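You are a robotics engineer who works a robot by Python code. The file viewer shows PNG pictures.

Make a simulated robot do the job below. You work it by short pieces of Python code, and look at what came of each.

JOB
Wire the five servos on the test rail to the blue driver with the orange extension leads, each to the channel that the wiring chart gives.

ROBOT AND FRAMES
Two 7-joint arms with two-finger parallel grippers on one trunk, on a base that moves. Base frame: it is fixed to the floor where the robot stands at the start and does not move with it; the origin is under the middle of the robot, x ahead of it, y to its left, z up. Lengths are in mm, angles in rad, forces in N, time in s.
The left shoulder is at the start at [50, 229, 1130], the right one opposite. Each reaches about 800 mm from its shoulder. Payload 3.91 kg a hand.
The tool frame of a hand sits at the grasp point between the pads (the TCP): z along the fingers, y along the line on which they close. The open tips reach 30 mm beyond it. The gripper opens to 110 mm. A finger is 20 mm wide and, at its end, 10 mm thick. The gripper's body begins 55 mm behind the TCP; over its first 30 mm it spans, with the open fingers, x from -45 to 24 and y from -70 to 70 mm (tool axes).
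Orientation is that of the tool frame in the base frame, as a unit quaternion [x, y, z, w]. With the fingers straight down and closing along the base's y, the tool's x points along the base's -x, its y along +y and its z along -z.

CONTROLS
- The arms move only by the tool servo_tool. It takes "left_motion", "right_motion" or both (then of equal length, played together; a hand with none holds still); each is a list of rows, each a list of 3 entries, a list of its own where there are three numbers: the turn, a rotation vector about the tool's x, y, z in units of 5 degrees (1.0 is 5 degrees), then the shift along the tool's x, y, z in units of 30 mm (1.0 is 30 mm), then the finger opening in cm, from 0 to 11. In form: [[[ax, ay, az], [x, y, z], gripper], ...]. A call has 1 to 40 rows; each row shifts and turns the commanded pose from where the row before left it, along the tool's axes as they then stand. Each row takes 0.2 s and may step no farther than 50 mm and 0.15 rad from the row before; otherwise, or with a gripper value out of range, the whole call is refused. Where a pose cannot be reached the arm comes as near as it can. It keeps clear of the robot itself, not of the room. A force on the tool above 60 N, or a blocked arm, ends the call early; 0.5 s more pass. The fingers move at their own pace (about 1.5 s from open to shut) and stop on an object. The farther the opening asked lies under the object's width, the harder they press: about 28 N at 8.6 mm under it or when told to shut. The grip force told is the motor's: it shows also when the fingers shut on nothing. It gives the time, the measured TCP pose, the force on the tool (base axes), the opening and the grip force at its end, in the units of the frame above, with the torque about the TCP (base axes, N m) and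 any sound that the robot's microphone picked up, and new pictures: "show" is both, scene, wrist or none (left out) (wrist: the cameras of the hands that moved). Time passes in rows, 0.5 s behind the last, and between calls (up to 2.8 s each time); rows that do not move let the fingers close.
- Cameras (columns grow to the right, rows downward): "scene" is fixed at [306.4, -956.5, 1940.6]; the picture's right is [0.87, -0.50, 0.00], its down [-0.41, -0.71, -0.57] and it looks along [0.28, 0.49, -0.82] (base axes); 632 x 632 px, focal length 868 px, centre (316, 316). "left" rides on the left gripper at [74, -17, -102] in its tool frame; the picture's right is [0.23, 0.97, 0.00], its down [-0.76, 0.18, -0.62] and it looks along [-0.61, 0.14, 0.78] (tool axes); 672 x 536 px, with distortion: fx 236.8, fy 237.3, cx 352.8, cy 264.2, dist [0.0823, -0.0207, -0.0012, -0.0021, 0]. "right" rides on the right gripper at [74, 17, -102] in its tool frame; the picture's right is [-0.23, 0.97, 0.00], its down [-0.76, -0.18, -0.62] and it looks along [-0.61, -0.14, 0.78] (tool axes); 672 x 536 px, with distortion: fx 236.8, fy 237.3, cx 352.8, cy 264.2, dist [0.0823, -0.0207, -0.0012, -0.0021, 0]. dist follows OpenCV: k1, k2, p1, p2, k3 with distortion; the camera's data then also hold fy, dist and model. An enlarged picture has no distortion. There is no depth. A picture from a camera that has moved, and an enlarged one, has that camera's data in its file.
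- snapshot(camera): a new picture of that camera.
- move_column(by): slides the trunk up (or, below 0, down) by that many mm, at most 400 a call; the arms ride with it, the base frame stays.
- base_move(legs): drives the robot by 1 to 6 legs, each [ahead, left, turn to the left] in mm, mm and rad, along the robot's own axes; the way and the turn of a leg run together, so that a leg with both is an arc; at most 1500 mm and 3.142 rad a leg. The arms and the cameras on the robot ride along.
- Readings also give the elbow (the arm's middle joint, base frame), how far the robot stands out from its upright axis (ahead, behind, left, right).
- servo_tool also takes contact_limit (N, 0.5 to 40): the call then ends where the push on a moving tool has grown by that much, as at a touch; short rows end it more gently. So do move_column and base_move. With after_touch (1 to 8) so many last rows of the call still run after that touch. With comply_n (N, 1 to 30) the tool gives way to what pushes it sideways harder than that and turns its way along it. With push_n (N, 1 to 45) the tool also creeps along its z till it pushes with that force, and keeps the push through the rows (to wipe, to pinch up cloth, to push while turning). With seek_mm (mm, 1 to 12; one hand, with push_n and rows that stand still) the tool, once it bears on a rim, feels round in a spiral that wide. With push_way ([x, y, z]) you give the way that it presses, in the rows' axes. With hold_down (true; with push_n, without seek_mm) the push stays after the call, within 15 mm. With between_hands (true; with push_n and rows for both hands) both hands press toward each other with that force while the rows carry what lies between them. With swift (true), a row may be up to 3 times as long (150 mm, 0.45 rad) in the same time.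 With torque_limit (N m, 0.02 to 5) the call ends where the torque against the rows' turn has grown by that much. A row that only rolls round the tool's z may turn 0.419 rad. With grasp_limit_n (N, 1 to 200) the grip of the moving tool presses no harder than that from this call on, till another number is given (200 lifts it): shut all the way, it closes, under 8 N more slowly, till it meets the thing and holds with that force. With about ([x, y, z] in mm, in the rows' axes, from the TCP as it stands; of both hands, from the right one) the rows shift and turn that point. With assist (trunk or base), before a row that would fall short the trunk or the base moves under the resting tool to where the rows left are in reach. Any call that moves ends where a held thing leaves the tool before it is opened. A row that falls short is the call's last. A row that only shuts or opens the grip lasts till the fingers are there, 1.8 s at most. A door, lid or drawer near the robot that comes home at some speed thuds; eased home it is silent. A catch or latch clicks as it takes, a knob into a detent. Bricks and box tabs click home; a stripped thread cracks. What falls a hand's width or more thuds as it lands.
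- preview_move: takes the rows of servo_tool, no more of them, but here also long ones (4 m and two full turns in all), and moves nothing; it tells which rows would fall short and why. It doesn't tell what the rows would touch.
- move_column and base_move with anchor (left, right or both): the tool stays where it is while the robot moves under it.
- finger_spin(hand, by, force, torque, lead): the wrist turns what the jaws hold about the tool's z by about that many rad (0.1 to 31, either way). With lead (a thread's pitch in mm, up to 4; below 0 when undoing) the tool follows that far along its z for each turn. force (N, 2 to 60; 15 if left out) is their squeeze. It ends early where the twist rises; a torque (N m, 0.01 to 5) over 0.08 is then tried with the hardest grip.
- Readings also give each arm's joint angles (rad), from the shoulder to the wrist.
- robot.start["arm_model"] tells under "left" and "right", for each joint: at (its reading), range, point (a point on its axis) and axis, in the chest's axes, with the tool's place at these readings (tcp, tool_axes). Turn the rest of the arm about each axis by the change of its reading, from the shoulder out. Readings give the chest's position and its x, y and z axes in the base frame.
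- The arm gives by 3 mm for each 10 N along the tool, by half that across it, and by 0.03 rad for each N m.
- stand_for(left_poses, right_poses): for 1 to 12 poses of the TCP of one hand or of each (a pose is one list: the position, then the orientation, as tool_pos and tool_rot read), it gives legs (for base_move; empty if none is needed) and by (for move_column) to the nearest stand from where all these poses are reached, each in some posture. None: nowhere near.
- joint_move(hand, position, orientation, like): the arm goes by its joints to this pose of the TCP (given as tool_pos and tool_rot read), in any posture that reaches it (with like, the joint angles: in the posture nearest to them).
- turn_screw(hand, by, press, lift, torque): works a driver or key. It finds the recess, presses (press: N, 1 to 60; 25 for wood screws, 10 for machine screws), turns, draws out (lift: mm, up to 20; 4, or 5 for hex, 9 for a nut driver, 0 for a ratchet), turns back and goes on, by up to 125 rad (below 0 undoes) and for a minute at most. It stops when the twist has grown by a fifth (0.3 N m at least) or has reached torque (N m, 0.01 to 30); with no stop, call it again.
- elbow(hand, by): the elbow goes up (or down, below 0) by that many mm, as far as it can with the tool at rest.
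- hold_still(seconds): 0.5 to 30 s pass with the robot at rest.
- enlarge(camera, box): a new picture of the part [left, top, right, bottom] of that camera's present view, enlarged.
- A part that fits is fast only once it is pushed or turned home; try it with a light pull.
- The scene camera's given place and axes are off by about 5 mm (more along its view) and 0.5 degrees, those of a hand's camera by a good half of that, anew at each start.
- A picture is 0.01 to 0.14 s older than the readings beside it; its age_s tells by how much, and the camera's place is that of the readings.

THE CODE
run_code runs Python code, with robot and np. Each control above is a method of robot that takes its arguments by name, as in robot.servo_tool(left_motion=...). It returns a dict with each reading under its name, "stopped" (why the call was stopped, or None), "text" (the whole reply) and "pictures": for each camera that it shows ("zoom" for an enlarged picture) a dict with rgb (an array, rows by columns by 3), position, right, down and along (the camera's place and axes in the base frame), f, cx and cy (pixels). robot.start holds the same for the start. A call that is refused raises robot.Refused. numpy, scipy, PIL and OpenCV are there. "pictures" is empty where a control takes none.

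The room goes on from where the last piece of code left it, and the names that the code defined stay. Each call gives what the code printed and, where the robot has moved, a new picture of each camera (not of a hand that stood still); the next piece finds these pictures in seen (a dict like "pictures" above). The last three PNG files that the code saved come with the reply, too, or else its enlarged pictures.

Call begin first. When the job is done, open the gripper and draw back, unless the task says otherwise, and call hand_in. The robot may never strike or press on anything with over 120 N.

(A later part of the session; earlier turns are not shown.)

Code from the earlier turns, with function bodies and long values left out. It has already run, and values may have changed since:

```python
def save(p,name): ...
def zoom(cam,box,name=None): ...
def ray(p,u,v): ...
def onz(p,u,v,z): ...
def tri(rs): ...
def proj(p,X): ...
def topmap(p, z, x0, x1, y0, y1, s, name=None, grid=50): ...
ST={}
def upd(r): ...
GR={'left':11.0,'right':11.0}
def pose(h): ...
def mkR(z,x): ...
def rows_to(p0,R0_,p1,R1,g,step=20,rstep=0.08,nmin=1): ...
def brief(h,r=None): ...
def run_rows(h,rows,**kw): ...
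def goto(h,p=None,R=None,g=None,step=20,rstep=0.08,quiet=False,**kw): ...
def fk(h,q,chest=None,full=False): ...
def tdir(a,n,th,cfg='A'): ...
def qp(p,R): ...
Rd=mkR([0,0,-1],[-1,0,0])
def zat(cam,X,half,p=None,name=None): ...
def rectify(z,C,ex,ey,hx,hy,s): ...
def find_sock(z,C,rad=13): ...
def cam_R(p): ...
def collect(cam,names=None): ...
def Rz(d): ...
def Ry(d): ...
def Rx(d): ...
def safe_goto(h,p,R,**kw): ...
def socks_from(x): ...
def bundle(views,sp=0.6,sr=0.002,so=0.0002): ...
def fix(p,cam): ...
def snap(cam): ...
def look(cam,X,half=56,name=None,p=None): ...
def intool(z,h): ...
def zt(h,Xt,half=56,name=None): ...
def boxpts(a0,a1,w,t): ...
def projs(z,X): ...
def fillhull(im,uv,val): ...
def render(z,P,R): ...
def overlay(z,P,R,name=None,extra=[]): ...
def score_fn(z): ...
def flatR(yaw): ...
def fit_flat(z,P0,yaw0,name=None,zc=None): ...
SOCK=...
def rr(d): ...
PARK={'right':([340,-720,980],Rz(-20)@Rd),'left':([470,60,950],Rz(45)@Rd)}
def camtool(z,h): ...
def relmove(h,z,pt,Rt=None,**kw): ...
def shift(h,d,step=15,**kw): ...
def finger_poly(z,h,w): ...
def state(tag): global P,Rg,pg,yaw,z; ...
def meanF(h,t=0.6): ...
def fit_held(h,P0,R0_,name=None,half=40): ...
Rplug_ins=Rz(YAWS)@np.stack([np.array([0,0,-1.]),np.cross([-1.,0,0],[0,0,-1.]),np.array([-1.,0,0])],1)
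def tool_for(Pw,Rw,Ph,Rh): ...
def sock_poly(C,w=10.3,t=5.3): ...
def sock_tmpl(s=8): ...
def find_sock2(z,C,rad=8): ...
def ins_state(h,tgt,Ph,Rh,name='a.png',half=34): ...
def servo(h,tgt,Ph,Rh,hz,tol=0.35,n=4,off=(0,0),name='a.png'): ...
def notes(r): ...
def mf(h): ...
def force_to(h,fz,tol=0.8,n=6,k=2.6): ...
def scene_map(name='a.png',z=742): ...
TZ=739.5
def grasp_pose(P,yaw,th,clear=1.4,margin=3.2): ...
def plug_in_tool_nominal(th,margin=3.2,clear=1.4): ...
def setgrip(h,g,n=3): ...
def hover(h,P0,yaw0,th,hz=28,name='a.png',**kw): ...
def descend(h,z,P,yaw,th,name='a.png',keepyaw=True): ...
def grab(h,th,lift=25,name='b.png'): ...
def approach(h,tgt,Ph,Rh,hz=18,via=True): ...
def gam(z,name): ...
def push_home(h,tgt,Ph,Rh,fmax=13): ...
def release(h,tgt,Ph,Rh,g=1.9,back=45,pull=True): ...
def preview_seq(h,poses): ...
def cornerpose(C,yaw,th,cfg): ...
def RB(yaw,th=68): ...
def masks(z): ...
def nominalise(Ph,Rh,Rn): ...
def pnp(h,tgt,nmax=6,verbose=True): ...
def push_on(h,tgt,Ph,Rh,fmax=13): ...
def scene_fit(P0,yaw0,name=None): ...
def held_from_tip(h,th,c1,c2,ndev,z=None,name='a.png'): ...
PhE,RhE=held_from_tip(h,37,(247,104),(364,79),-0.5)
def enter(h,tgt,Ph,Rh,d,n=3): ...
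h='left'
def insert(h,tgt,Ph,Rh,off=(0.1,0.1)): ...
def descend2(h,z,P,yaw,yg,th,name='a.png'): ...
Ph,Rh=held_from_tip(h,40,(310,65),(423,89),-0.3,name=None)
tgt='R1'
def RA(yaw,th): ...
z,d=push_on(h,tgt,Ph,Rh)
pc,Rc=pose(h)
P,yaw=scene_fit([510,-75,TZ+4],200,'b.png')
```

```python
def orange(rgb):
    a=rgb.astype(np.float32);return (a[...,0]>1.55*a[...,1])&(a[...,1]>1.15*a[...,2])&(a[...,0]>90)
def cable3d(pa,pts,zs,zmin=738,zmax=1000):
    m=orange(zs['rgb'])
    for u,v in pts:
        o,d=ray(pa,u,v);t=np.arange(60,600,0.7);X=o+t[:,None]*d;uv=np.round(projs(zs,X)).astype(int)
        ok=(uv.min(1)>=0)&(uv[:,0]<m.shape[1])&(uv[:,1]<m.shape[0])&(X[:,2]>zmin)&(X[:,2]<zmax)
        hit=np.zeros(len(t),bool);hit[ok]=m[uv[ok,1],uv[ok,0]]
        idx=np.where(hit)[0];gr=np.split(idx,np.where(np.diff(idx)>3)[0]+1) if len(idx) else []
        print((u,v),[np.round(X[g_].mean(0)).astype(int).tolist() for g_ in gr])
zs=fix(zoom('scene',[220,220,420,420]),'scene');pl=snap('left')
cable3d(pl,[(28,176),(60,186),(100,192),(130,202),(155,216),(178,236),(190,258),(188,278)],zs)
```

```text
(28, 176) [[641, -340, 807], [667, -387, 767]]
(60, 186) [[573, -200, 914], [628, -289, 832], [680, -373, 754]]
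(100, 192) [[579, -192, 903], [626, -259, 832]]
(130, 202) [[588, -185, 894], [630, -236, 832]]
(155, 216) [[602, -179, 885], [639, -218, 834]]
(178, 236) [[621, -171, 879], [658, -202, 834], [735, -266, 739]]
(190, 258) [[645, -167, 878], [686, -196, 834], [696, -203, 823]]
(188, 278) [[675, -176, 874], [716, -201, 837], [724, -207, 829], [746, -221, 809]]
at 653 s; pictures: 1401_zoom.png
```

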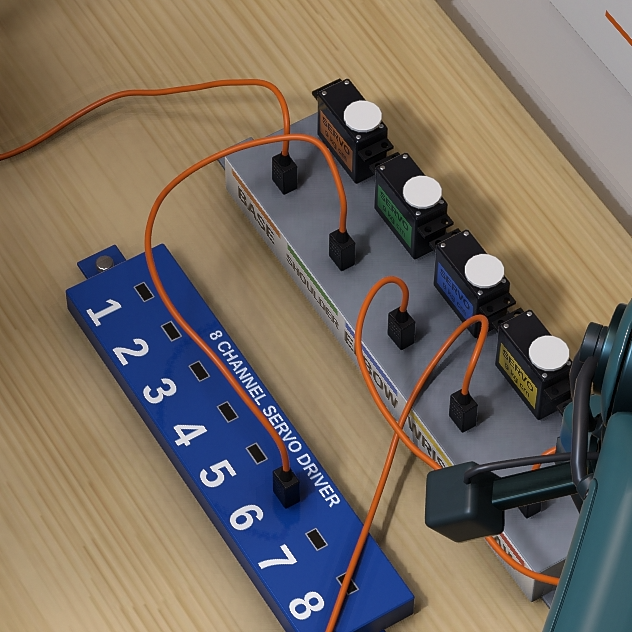

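```python
PB,yawB=P.copy(),yaw
PARK['left']=([480,150,980],Rz(30)@Rd)
safe_goto('left',*PARK['left'],quiet=True)
h='right';tgt='D1';Ph,Rh=PhE,RhE
seq=[([660,-440,980],RA(175,100)),tool_for([650,-290,990],Rplug_ins,Ph,Rh),tool_for([620,-140,920],Rplug_ins,Ph,Rh),tool_for([610,-130,810],Rplug_ins,Ph,Rh),tool_for(SOCK[tgt]+[-15,10,35],Rplug_ins,Ph,Rh)]
preview_seq(h,seq)
for p,R in seq[:3]:
    r=goto(h,p,R,step=6,rstep=0.04,contact_limit=3,quiet=True);brief(h)
    if r['stopped']:break
print(ST[h+'_joint angles'])
zoom('scene',[200,170,460,430],'a.png');save(snap('left'),'b.png')
```

```text
[1, 3, 5, 6, 7] every row is in reach
right pos [ 658.  -440.   980.6] z [0.179, -0.012, -0.984] x [-0.98, 0.087, -0.179] F [-1.1, -1.0, 0.1] w 11.7 ff 27.8 stop None
right pos [ 625.1 -290.4 1022.9] z [0.601, 0.016, -0.799] x [-0.799, -0.024, -0.602] F [-0.5, 0.0, -0.5] w 11.7 ff 27.8 stop None
right pos [ 598.8 -139.8  955.5] z [0.599, 0.01, -0.8] x [-0.8, -0.018, -0.599] F [0.4, -0.1, -0.1] w 11.7 ff 27.8 stop None
[1.723, -0.19, -1.555, 1.625, -2.051, 1.686, -1.382]
at 675 s; pictures: scene, right, left, a.png, b.png
```

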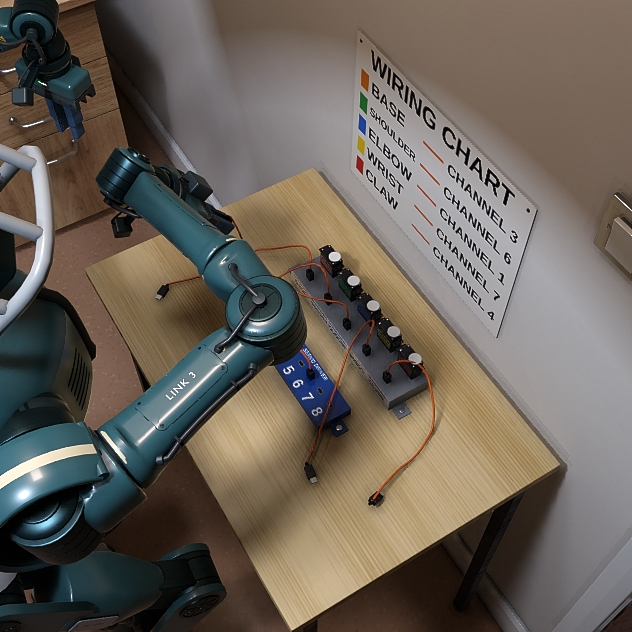

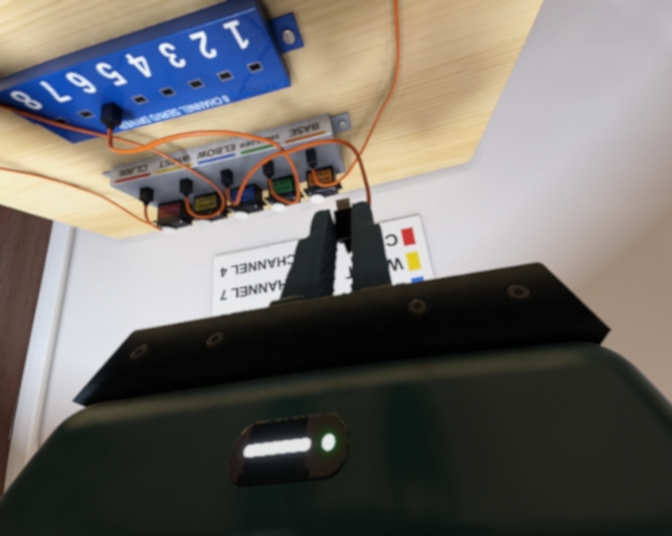

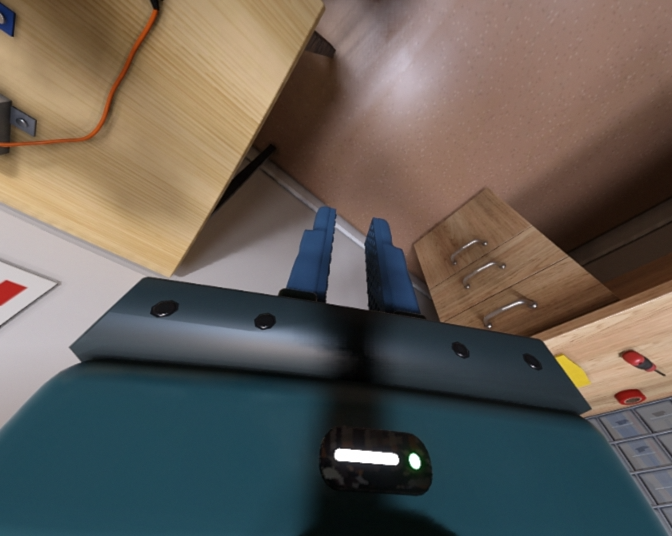

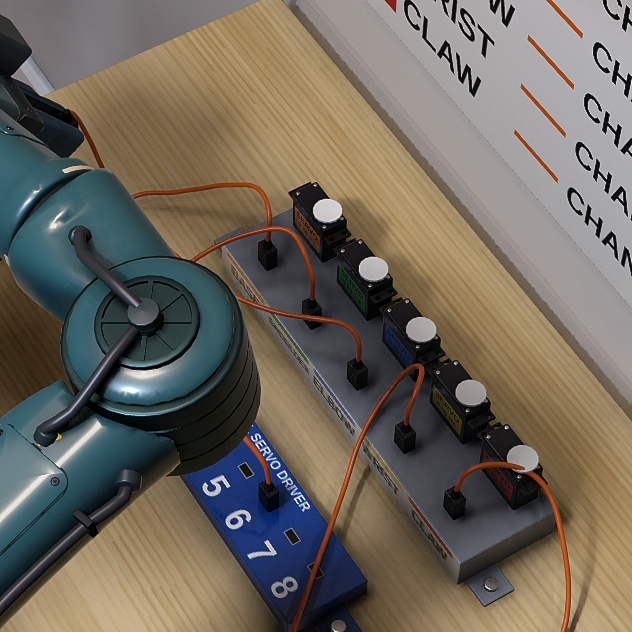

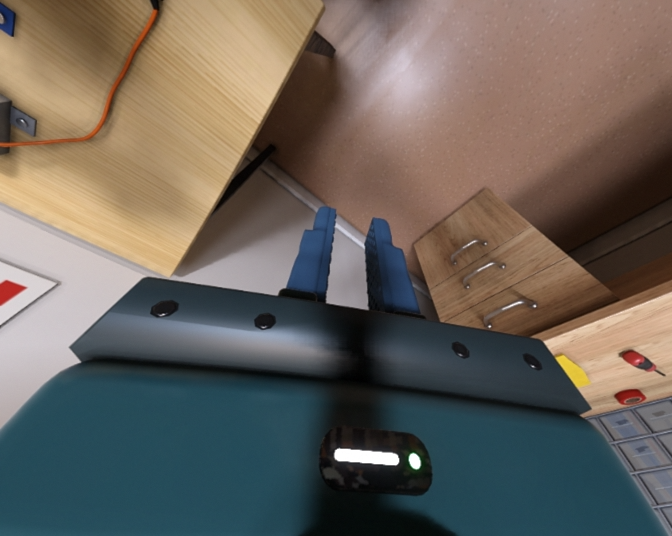

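```python
seq=[tool_for([620,-170,830],Rplug_ins,Ph,Rh),tool_for(SOCK[tgt]+[-8,0,35],Rplug_ins,Ph,Rh)]
for p,R in seq:
    r=goto(h,p,R,step=5,rstep=0.04,contact_limit=3,quiet=True);brief(h)
    if r['stopped']:break
z,d,rot=ins_state(h,tgt,Ph,Rh)
save(snap('left'),'b.png');print(ST[h+'_elbow'])
```

```text
right pos [ 594.3 -170.5  863.2] z [0.601, 0.01, -0.799] x [-0.799, -0.018, -0.601] F [-1.0, 0.2, 0.2] w 11.7 ff 28.3 stop None
right pos [ 608.7 -203.3  823.9] z [0.603, 0.017, -0.798] x [-0.798, -0.013, -0.603] F [-0.9, -0.1, 0.3] w 11.7 ff 27.6 stop None
pnp {'D1': 0.76, 'D2': 0.84, 'D3': 0.93, 'D4': 0.95, 'D5': 0.9, 'D7': 0.94, 'D8': 0.56} dP [-0.4 -0.1 -0.9] res 0.47
tip-socket [-8.16, 0.16, 25.05] rot [ 0.4 -0.1 -0.2] F [-0.9, -0.1, 0.3]
[547.2, -495.4, 1043.5]
at 682 s; pictures: scene, right, a.png, b.png
```

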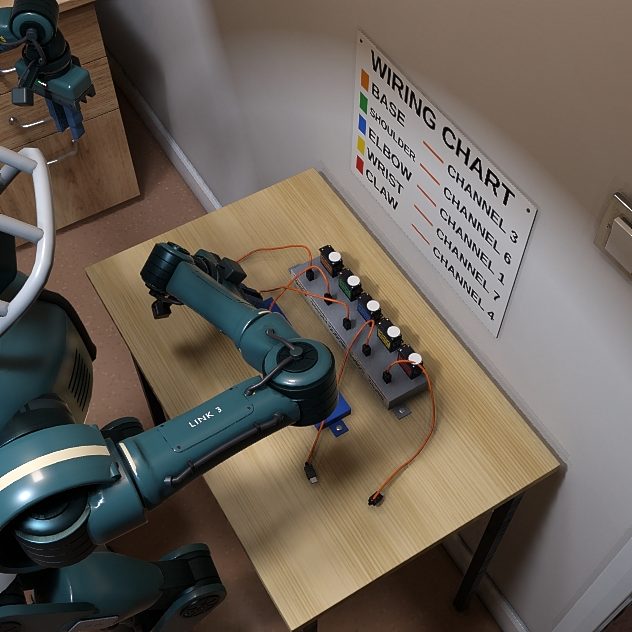

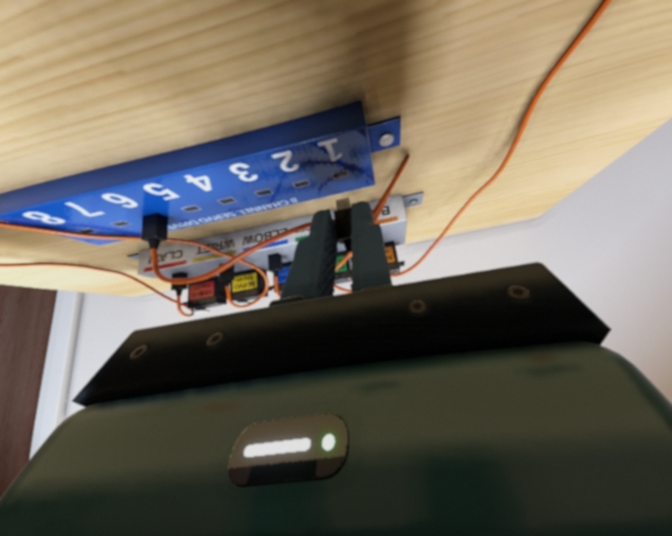

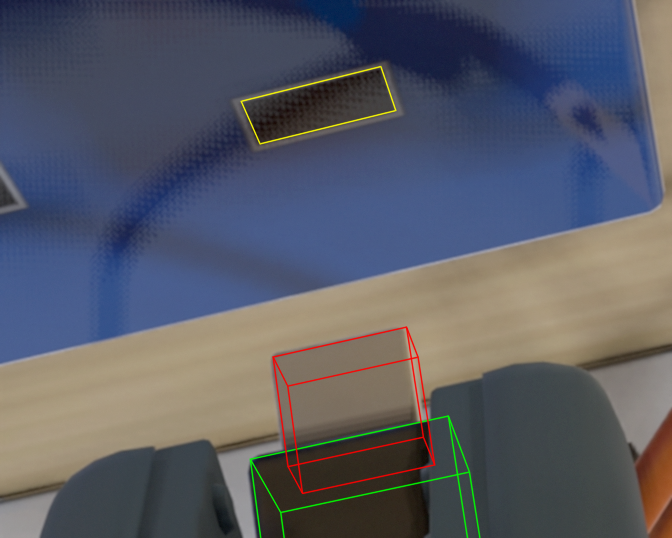

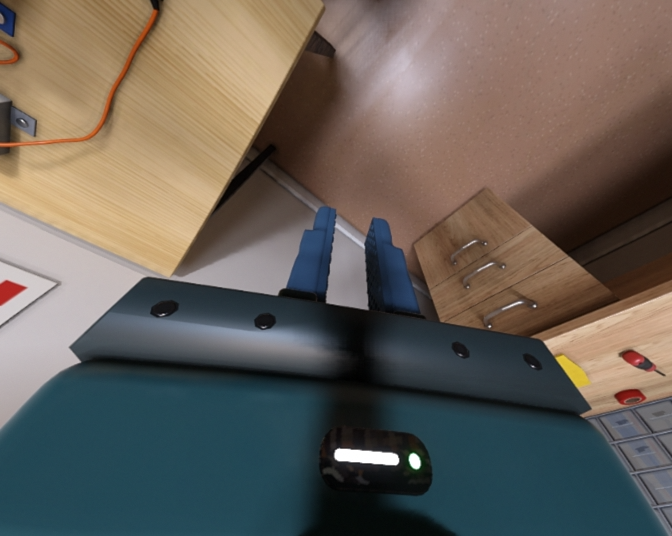

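```python
z,d=insert(h,tgt,Ph,Rh,off=(0.1,0.0))
```

```text
pnp {'D1': 0.76, 'D2': 0.84, 'D3': 0.93, 'D4': 0.95, 'D5': 0.9, 'D7': 0.94, 'D8': 0.56} dP [-0.4 -0.1 -0.9] res 0.47
tip-socket [-8.16, 0.16, 25.05] rot [ 0.4 -0.1 -0.2] F [-0.9, -0.1, 0.3]
pnp {'D1': 0.58, 'D2': 0.84, 'D3': 0.84, 'D4': 0.85, 'D5': 0.86, 'D7': 0.92, 'D8': 0.52} dP [-0.5  0.5 -0. ] res 0.16
tip-socket [0.14, -0.4, 4.33] rot [ 0.3  0.  -0.2] F [0.3, 0.4, -0.6]
STOPPED stopped in row 15 (right hand): the force on the tool changed by as much as was asked; the commanded pose now lies on the row's line, as far along as the tool got
pnp {'D1': 0.56, 'D2': 0.83, 'D3': 0.8, 'D4': 0.86, 'D5': 0.88, 'D7': 0.92, 'D8': 0.55} dP [-0.7  0.  -1.2] res 0.19
tip-socket [-0.44, 0.39, -0.99] rot [ 0.3 -0.1 -0.2] F [-0.2, 0.2, 1.0]
STOPPED stopped in row 7 (right hand): the force on the tool changed by as much as was asked; the commanded pose now lies on the row's line, as far along as the tool got
pnp {'D1': 0.52, 'D2': 0.77, 'D3': 0.83, 'D4': 0.86, 'D5': 0.88, 'D7': 0.91, 'D8': 0.55} dP [-1.  -0.7 -0.6] res 0.26
tip-socket [0.65, -0.61, -2.58] rot [ 0.3 -0.6 -0.2] F [0.8, -1.1, 0.2]
  F [ 1.2 -0.1  0.3] -> [0.3, -0.3, 4.8] z 795.4
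  F [ 0.7 -0.8  5.2] -> [-1.2, -1.3, 8.8] z 793.4
  F [-0.3 -1.2  7.9] -> [2.7, 0.1, 6.1] z 790.3
  F [ 2.5 -0.1  5.6] -> [-0.3, -1.4, 9.7] z 790.5
  F [-0.8 -2.2 11.2] -> [1.3, -0.4, 15.3] z 790.3
pnp {'D1': 0.44, 'D2': 0.82, 'D3': 0.92, 'D4': 0.85, 'D5': 0.82, 'D7': 0.85, 'D8': 0.55} dP [-0.7  0.7 -0.3] res 0.22
tip-socket [0.97, 0.13, -9.21] rot [ 0.2 -0.9 -0.2] F [-0.1, -0.3, 14.3]
at 700 s; pictures: scene, right, a.png, b.png
```

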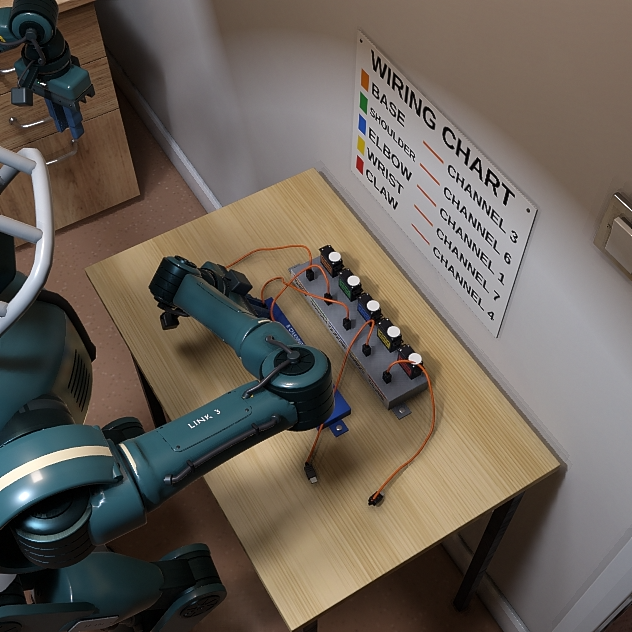

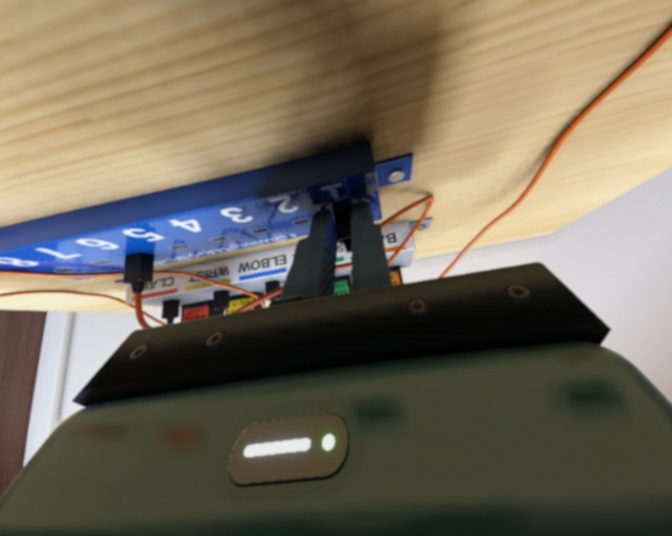

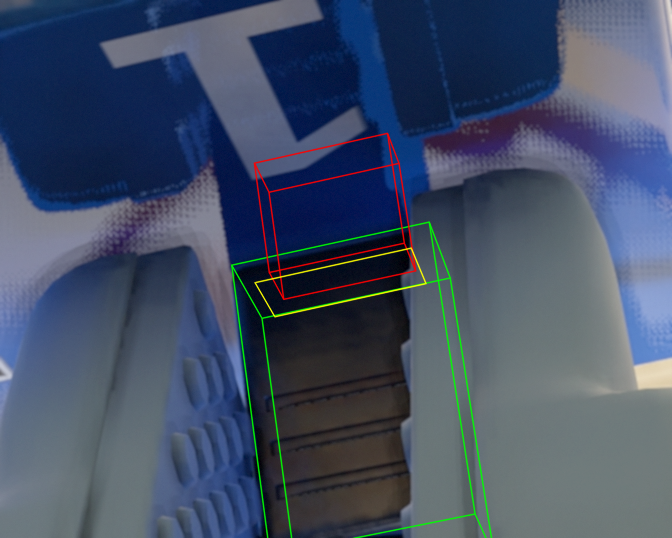

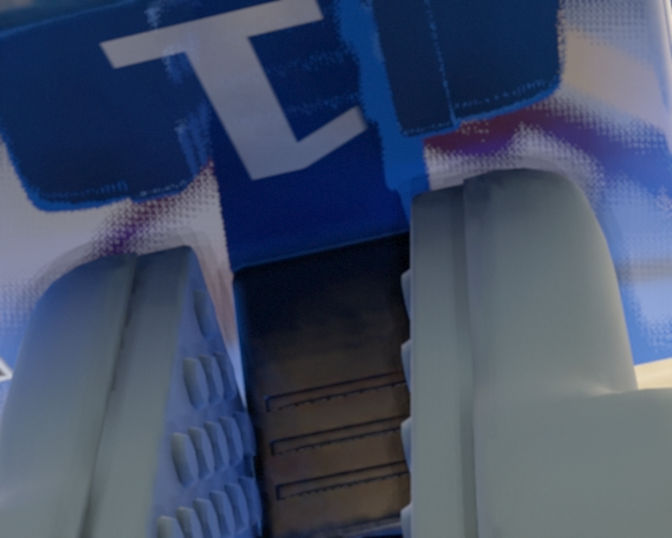

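```python
release(h,tgt,Ph,Rh)
pc,Rc=pose(h);shift(h,-Rc[:,2]*30+[-20,0,0],step=6,contact_limit=3);brief(h)
save(snap(h),'b.png')
seq=[([540,-230,920],Ry(-15)@Rd),([480,-500,960],Rd),PARK['right']]
preview_seq(h,seq)
for p,R in seq: safe_goto(h,p,R,quiet=True)
zoom('scene',[200,200,460,460],'c.png');
```

```text
F [ 0.7 -0.8 14.6]
  F [ 1.1  0.2 10.2]
  F [1.8 1.2 3.6]
  F [ 1.3  0.7 -2.4]
pnp {'D1': 0.42, 'D2': 0.82, 'D3': 0.9, 'D4': 0.85, 'D5': 0.87, 'D7': 0.9, 'D8': 0.55} dP [-1.9  0.9 -2.4] res 0.30
tip-socket [0.76, 0.18, -8.91] rot [ 0.2 -0.1 -0. ] F [0.3, 0.9, -3.2]
  F [ 0.2  0.1 -2.7]
  F [-2.   0.6  4.6]
  F [-2.6 -0.3  8.1]
  F [-2.   0.1  8.2]
  F [-1.6  1.   2.6]
right pos [ 620.5 -203.3  789.4] z [0.603, 0.016, -0.798] x [-0.798, -0.016, -0.603] F [-0.6, 0.6, 0.2] w 19.1 ff 0.1 stop None
right pos [ 591.5 -205.7  824.9] z [0.604, 0.02, -0.797] x [-0.796, -0.016, -0.605] F [0.1, 0.0, 0.6] w 19.1 ff 0.1 stop None
right pos [ 553.3 -204.2  849.2] z [0.604, 0.02, -0.797] x [-0.796, -0.016, -0.605] F [0.1, 0.1, 1.1] w 19.1 ff 0.1 stop None
[1, 3, 5] every row is in reach
at 723 s; pictures: scene, right, a.png, b.png, c.png
```

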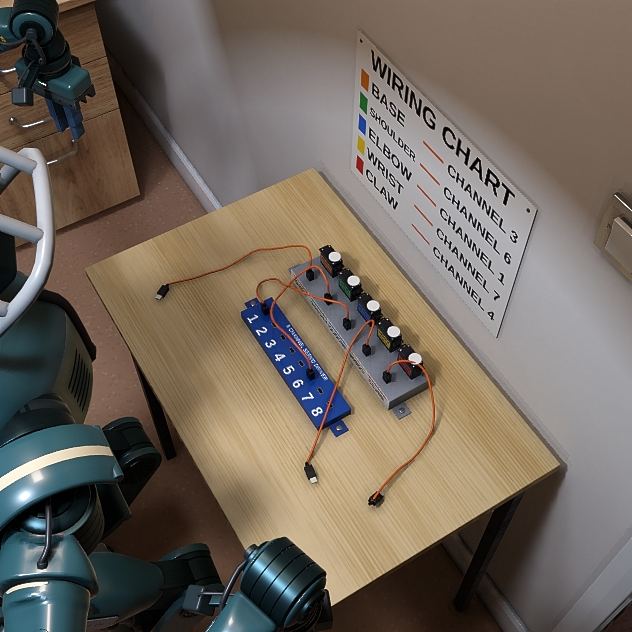

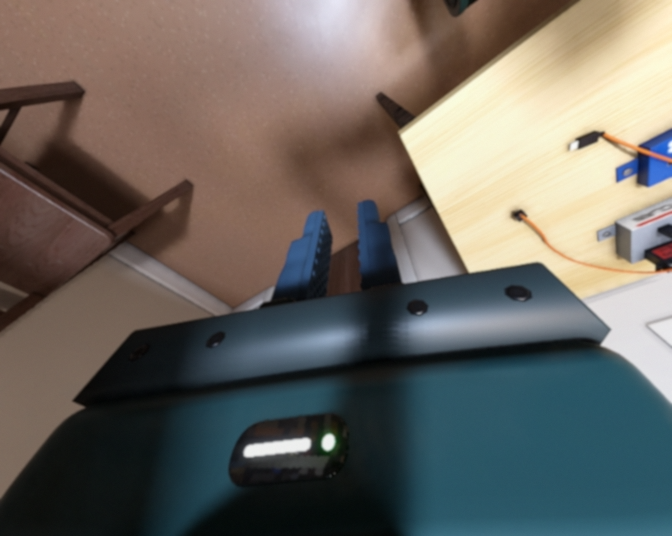

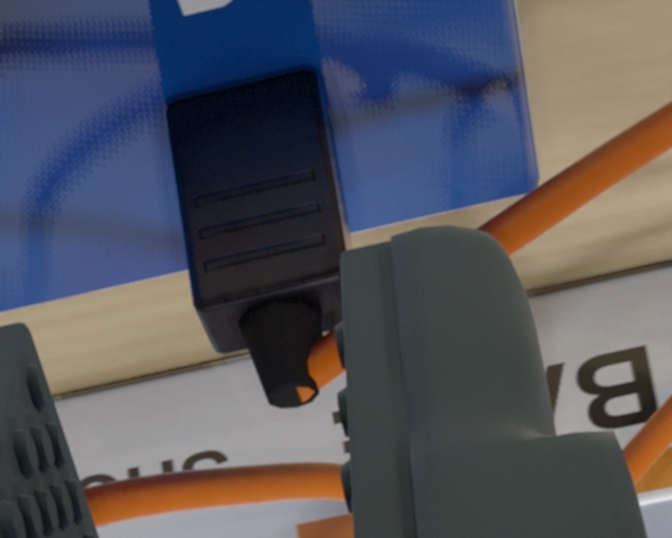

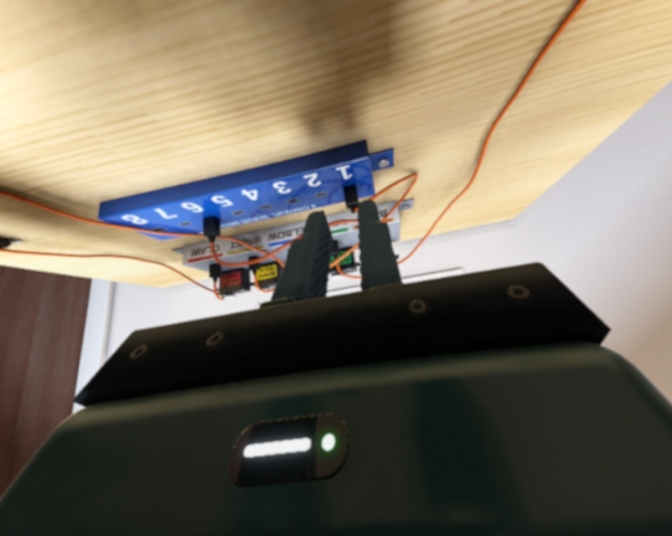

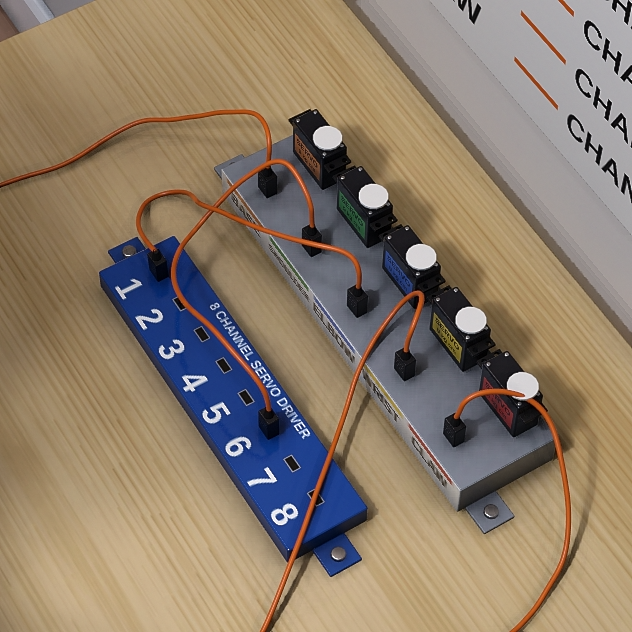

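```python
h='left';GR[h]=2.1
P,yaw=scene_fit(PB,yawB)
g=grasp_pose(P,yaw,35)
seq=[([540,-30,930],RA(yaw,75)),(g[0]+[0,0,70],g[1]),g]
preview_seq(h,seq)
for p,R in seq[:2]: safe_goto(h,p,R,quiet=True)
z,P,yaw=hover(h,P,yaw,35)
zs=fix(zoom('scene',[220,220,420,420]),'scene');save(zs,'b.png')
```

```text
plug [503.4 -74.8 743.5] yaw 215.6 q 0.62
[2, 4, 5] every row is in reach
plug [507.2 -73.7 743.5] yaw 214.8 q 0.83
left pos [531.7 -53.8 793.3] z [-0.666, -0.477, -0.574] x [-0.469, -0.33, 0.819] F [0.2, 0.8, -0.6] w 20.8 ff 0.0 stop None
elbow [418.4, 191.0, 996.1] [1.23, 0.986, -1.606, 1.59, -0.874, 1.632, -2.007]
at 729 s; pictures: scene, left, a.png, b.png
```

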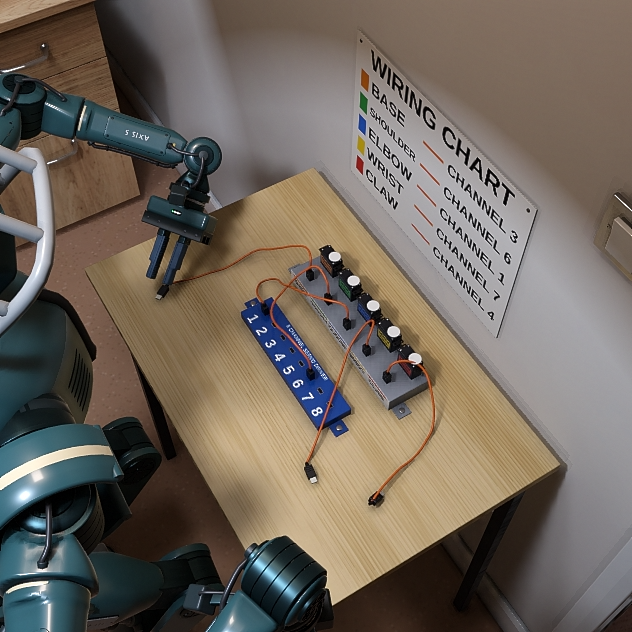

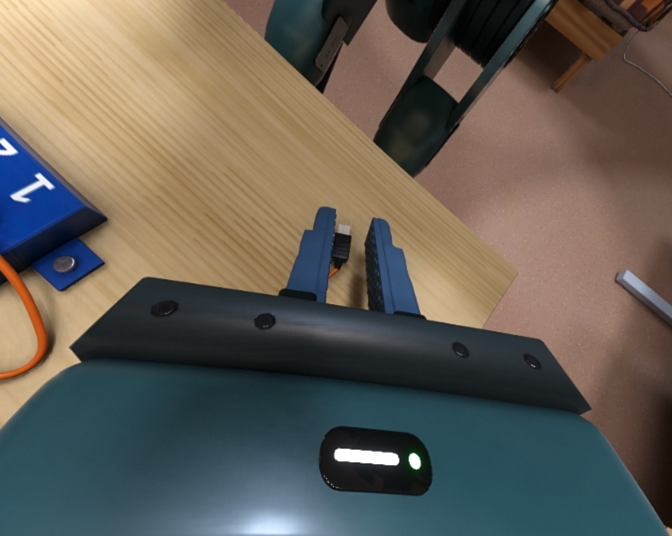

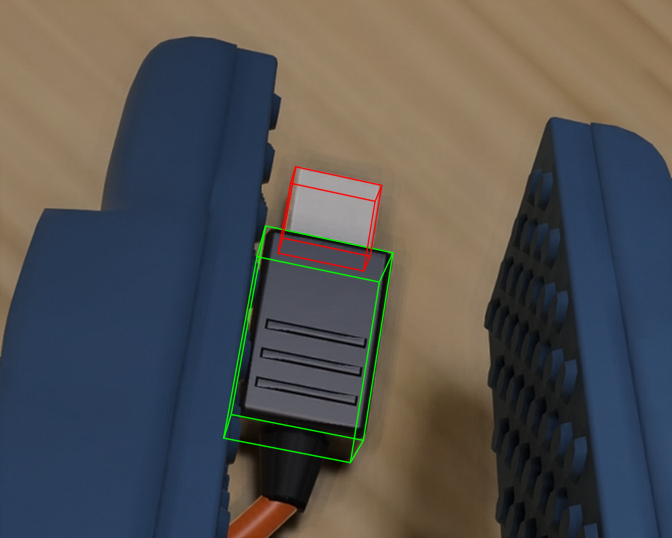

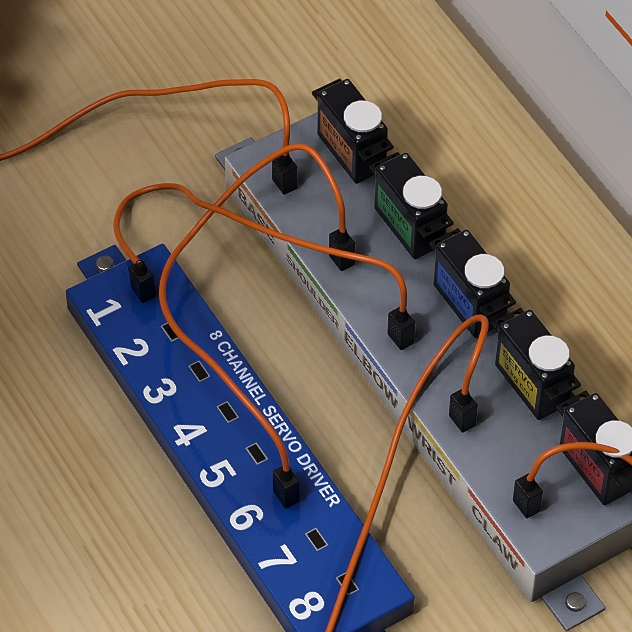

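```python
z,P,ea=descend(h,z,P,215,35)
if abs(ea[0])<1.3 and abs(ea[1])<2.5:
    Ph,Rh,Rn=grab(h,35)
```

```text
plug [506.5 -74.3 743.5] yaw 215.0 q 0.77
  e(a,w,z) [ -0.5  -0.1 -12.6]
STOPPED stopped in row 13 (left hand): the force on the tool changed by as much as was asked; the commanded pose now lies on the row's line, as far along as the tool got
  corner z 740.8525654120256 F [0.3, 0.7, -1.0]
plug [507.5 -74.2 743.6] yaw 215.0 q 0.76
  e(a,w,z) [-0.5  0.1  0.1]
left pos [531.5 -55.3 764.9] z [-0.677, -0.466, -0.57] x [-0.466, -0.329, 0.821] F [-0.1, 0.1, 0.3] w 11.8 ff 28.4 stop None
left pos [533.9 -55.5 790.1] z [-0.677, -0.466, -0.57] x [-0.466, -0.329, 0.821] F [0.1, 1.4, 0.0] w 11.8 ff 28.5 stop None
held dev a,w,n,pitch,yaw [-1.1 -1.   1.2  2.1  2.9] P [ 0.8  1.  38.9]
at 737 s; pictures: scene, left, a.png, b.png
```

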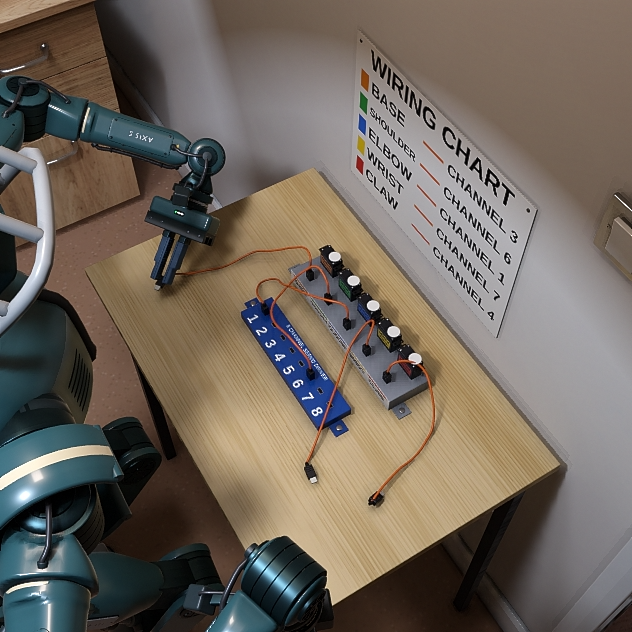

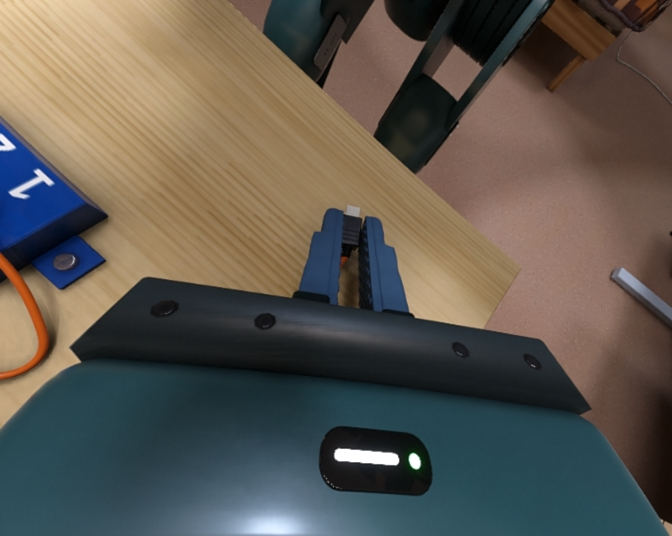

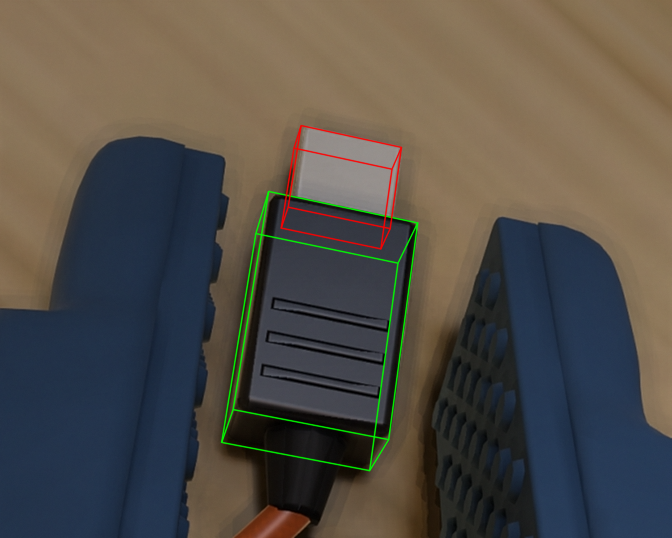

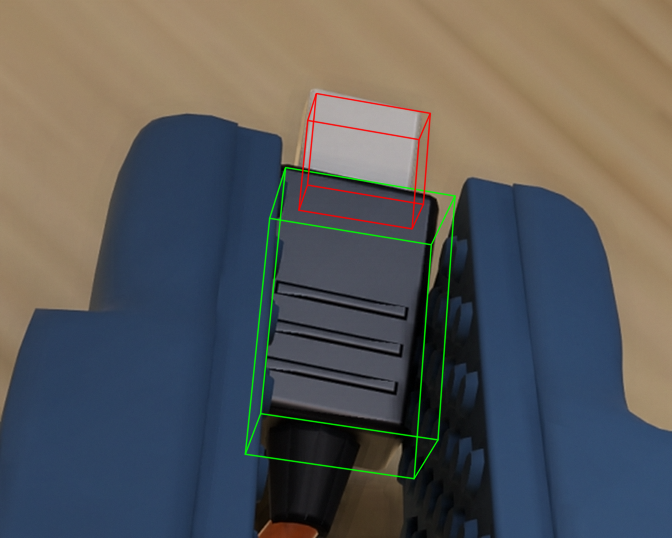

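```python
Ph,Rh=held_from_tip(h,35,(310,88),(422,112),-0.3,name=None)
tgt='D3'
seq=[([570,-90,880],RA(200,60)),tool_for([640,-160,940],Rplug_ins,Ph,Rh),tool_for([610,-250,900],Rplug_ins,Ph,Rh),tool_for([585,-261,800],Rplug_ins,Ph,Rh),tool_for(SOCK[tgt]+[-22,0,26],Rplug_ins,Ph,Rh)]
preview_seq(h,seq)
for p,R in seq:
    r=goto(h,p,R,step=5,rstep=0.04,contact_limit=3,quiet=True);brief(h)
    if r['stopped']:break
z,d,rot=ins_state(h,tgt,Ph,Rh,half=56)
zoom('scene',[200,200,420,420],'b.png');
```

```text
dev a,w,n [-0.3 -0.2 -0.3]
[2, 5, 6, 7, 8] every row is in reach
left pos [566.8 -92.2 880.4] z [-0.466, -0.166, -0.869] x [-0.817, -0.296, 0.494] F [0.0, -0.5, 0.1] w 11.8 ff 27.6 stop None
left pos [ 615.7 -158.5  972. ] z [0.576, 0.01, -0.818] x [-0.817, -0.026, -0.576] F [-0.8, 0.7, 0.2] w 11.8 ff 27.9 stop None
left pos [ 588.6 -249.8  933.5] z [0.574, 0.014, -0.819] x [-0.818, -0.017, -0.574] F [-0.3, -0.1, 0.3] w 11.8 ff 28.2 stop None
left pos [ 563.6 -260.6  831.7] z [0.574, 0.014, -0.819] x [-0.818, -0.017, -0.574] F [-0.4, 0.6, -0.2] w 11.8 ff 27.9 stop None
left pos [ 595.3 -261.7  814.4] z [0.574, 0.014, -0.819] x [-0.819, -0.017, -0.574] F [0.6, 0.0, 0.6] w 11.8 ff 28.3 stop None
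pnp {'D3': 0.62, 'D4': 0.89, 'D2': 0.83, 'D5': 0.9, 'D7': 0.95, 'D8': 0.54} dP [-1.5  0.1 -0.6] res 0.29
tip-socket [-25.91, 0.45, 17.08] rot [ 0.1 -0.1 -0. ] F [0.6, 0.0, 0.6]
at 760 s; pictures: scene, left, a.png, b.png
```

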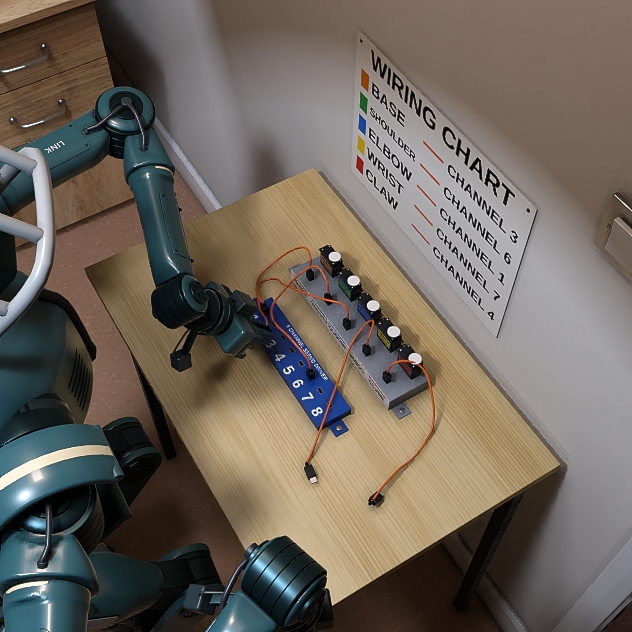

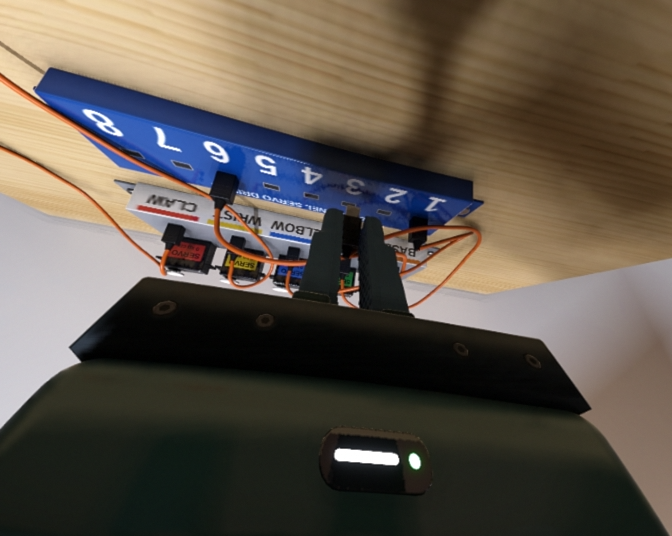

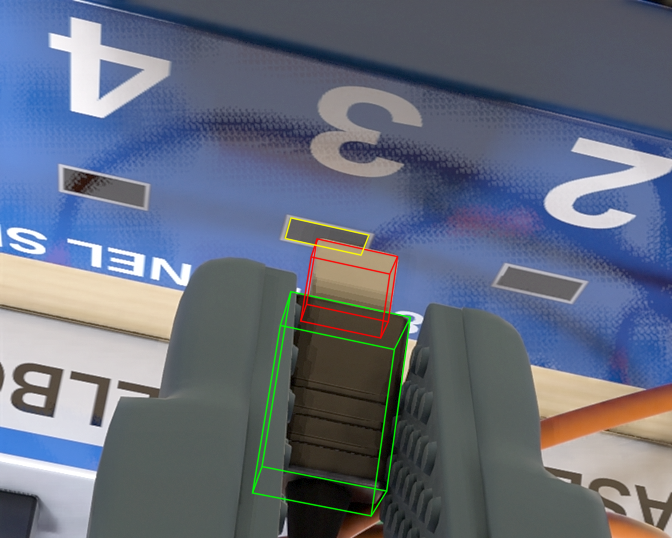

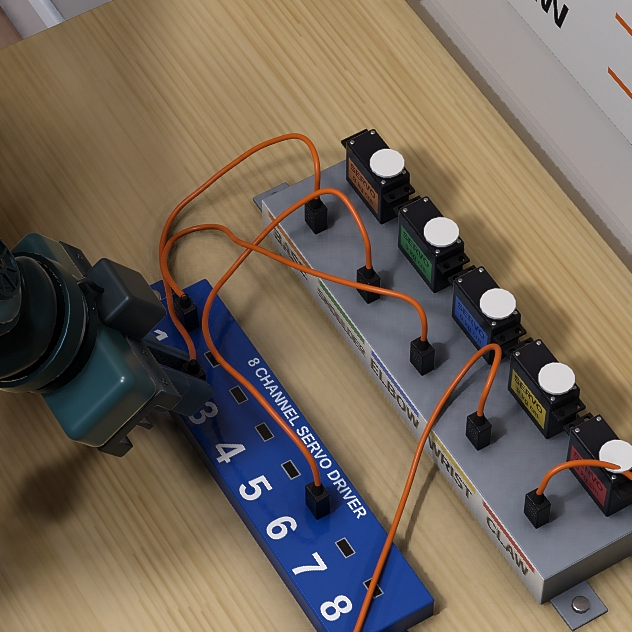

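```python
shift(h,[25,-0.4,-8],step=3,contact_limit=3);brief(h)
z,d=insert(h,tgt,Ph,Rh,off=(0.1,0.1))
```

```text
left pos [ 619.3 -262.7  807.6] z [0.574, 0.015, -0.819] x [-0.818, -0.02, -0.574] F [-0.7, 0.7, 0.3] w 11.8 ff 28.1 stop None
pnp {'D3': 0.55, 'D4': 0.82, 'D2': 0.78, 'D5': 0.88, 'D7': 0.93, 'D8': 0.53} dP [-1.1 -0.9  0.8] res 0.22
tip-socket [-0.87, -0.53, 9.05] rot [-0. -0.  0.] F [-0.7, 0.7, 0.3]
pnp {'D3': 0.49, 'D4': 0.82, 'D2': 0.77, 'D5': 0.88, 'D7': 0.94, 'D8': 0.51} dP [ 0.5 -0.3  0.7] res 0.22
tip-socket [-0.17, 0.98, 3.68] rot [ 0.1 -0.2  0. ] F [-0.3, -0.4, 0.3]
pnp {'D3': 0.54, 'D4': 0.82, 'D2': 0.77, 'D5': 0.88, 'D7': 0.93, 'D8': 0.51} dP [-0.1 -0.3  0.7] res 0.11
tip-socket [0.05, -0.48, 4.98] rot [0.1 0.  0.1] F [-0.8, -0.6, 0.2]
pnp {'D3': 0.53, 'D4': 0.81, 'D2': 0.76, 'D5': 0.87, 'D7': 0.93, 'D8': 0.51} dP [ 0.  -0.4  0.8] res 0.11
tip-socket [0.17, -0.5, 5.05] rot [0.1 0.  0.1] F [-0.3, 0.2, -0.1]
STOPPED stopped in row 17 (left hand): the force on the tool changed by as much as was asked; the commanded pose now lies on the row's line, as far along as the tool got
pnp {'D3': 0.5, 'D4': 0.81, 'D2': 0.67, 'D5': 0.89, 'D7': 0.94, 'D8': 0.52} dP [-0.5  0.4  0.4] res 0.20
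tip-socket [-0.11, 0.37, -2.02] rot [ 0.  -0.1  0.1] F [-0.6, -0.5, -0.4]
  F [0.3 0.2 0.6] -> [-0.3, 2.0, 3.9] z 795.1
  F [-0.9  1.   4.2] -> [-1.0, 0.6, 7.9] z 793.7
  F [-1.9  0.   7.4] -> [0.0, 0.5, 6.3] z 790.4
  F [ 0.7 -0.1  6.2] -> [-3.5, 0.7, 10.7] z 789.8
  F [-3.   0.5 11.3] -> [0.1, 2.2, 13.6] z 789.6
  F [-0.7  1.5 12.8] -> [-2.0, 3.0, 17.1] z 789.5
pnp {'D3': 0.38, 'D4': 0.9, 'D2': 0.75, 'D5': 0.89, 'D7': 0.94, 'D8': 0.57} dP [0.1 0.9 0.6] res 0.28
tip-socket [0.11, -0.45, -8.61] rot [-0.  -1.2  0.2] F [-3.1, 4.3, 16.8]
at 780 s; pictures: scene, left, a.png, b.png
```

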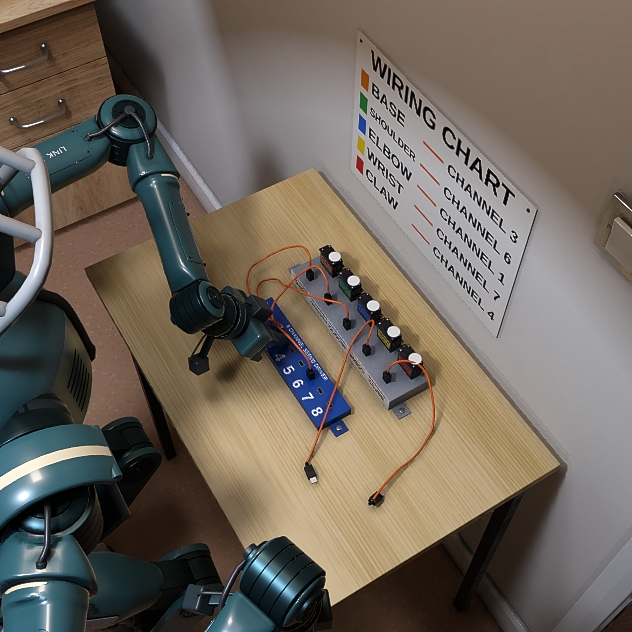

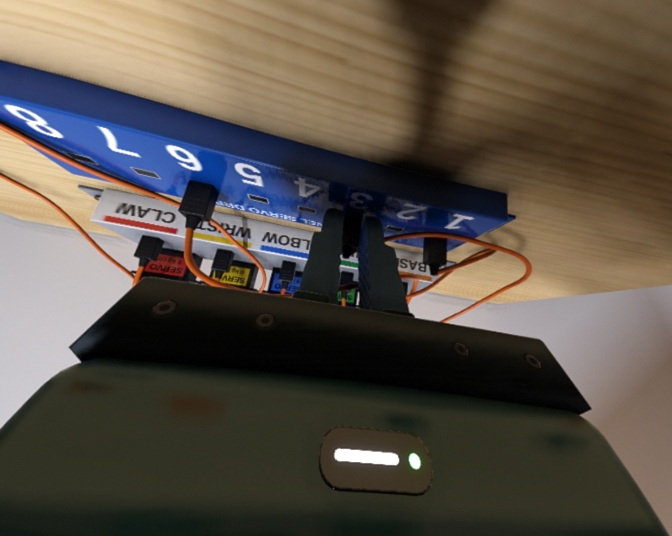

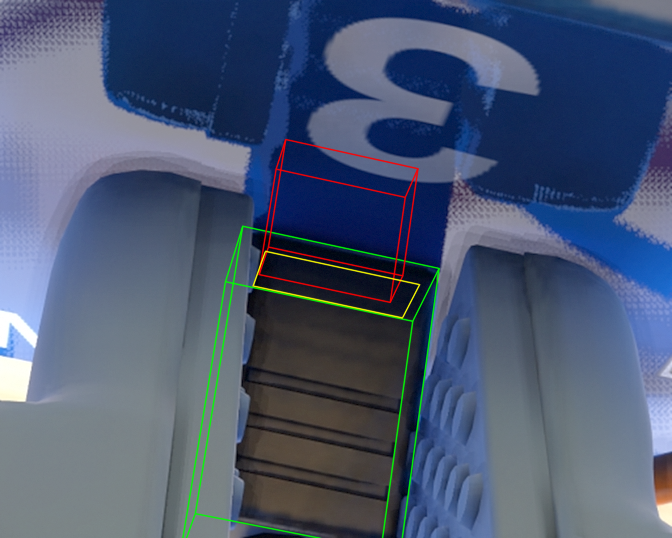

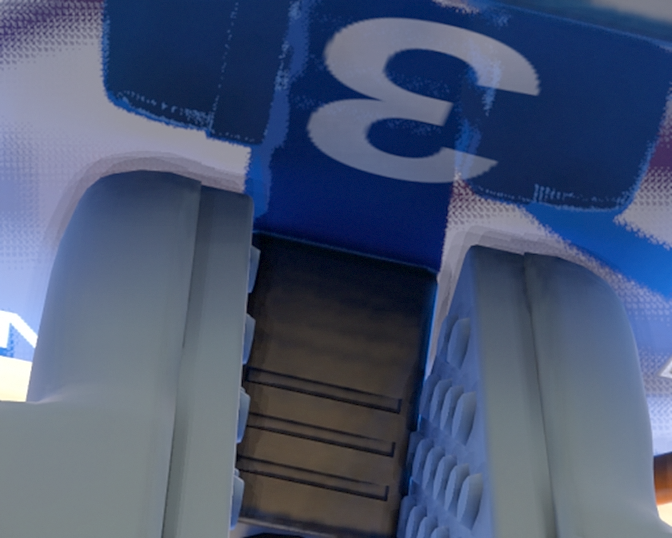

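```python
release(h,tgt,Ph,Rh)
pc,Rc=pose(h);shift(h,-Rc[:,2]*30+[-20,0,0],step=6,contact_limit=3);brief(h)
save(snap(h),'b.png')
GR[h]=2.1
P,yaw=scene_fit([562,-495,TZ+4],-95)
g=grasp_pose(P,yaw,38)
seq=[([530,-270,930],Ry(-10)@Rd),([520,-380,900],RA(-110,60)),(g[0]+[0,0,70],g[1]),g]
preview_seq(h,seq)
for p,R in seq[:3]: safe_goto(h,p,R,quiet=True)
z,P,yaw=hover(h,P,yaw,38,name='c.png')
```

```text
F [-2.9  3.2 17.5]
  F [-2.4  0.6 11.2]
  F [-0.4 -0.9  6.5]
  F [ 1.  -1.8  1. ]
  F [ 0.2 -0.5 -2.1]
pnp {'D3': 0.39, 'D4': 0.9, 'D2': 0.68, 'D5': 0.89, 'D7': 0.94, 'D8': 0.55} dP [ 0.1 -0.   0.5] res 0.27
tip-socket [0.08, -0.38, -8.46] rot [-0.  0. -0.] F [0.7, -1.0, -2.4]
  F [ 0.2 -0.7 -2.6]
  F [-1.  -0.1  6.2]
  F [-1.6 -0.7  5.8]
  F [-0.4 -1.3  7.4]
  F [-0.5 -1.6  7.6]
  F [ 0.7 -0.9  5.1]
  F [ 0.1 -0.   2.7]
left pos [ 621.1 -262.1  789.4] z [0.576, 0.014, -0.817] x [-0.817, -0.019, -0.576] F [-0.4, 1.0, -0.4] w 18.8 ff 0.4 stop None
left pos [ 593.9 -261.2  825. ] z [0.576, 0.012, -0.817] x [-0.817, -0.019, -0.576] F [0.7, -0.2, 0.5] w 18.8 ff 0.0 stop None
left pos [ 556.2 -262.2  849.9] z [0.576, 0.014, -0.817] x [-0.817, -0.017, -0.576] F [0.2, 0.1, -0.2] w 18.8 ff 0.0 stop None
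plug [ 563.6 -495.3  743.5] yaw -98.0 q 0.71
[1, 4, 5, 6] every row is in reach
plug [ 566.8 -492.   743.5] yaw -98.6 q 0.80
left pos [ 570.2 -462.9  796.3] z [-0.11, -0.782, -0.614] x [-0.083, -0.608, 0.79] F [-0.3, 0.1, -0.3] w 20.7 ff 0.1 stop None
elbow [504.8, -25.4, 898.2] [1.011, 0.164, -1.382, 1.574, -1.717, 0.813, -0.522]
at 807 s; pictures: scene, left, a.png, b.png, c.png
```

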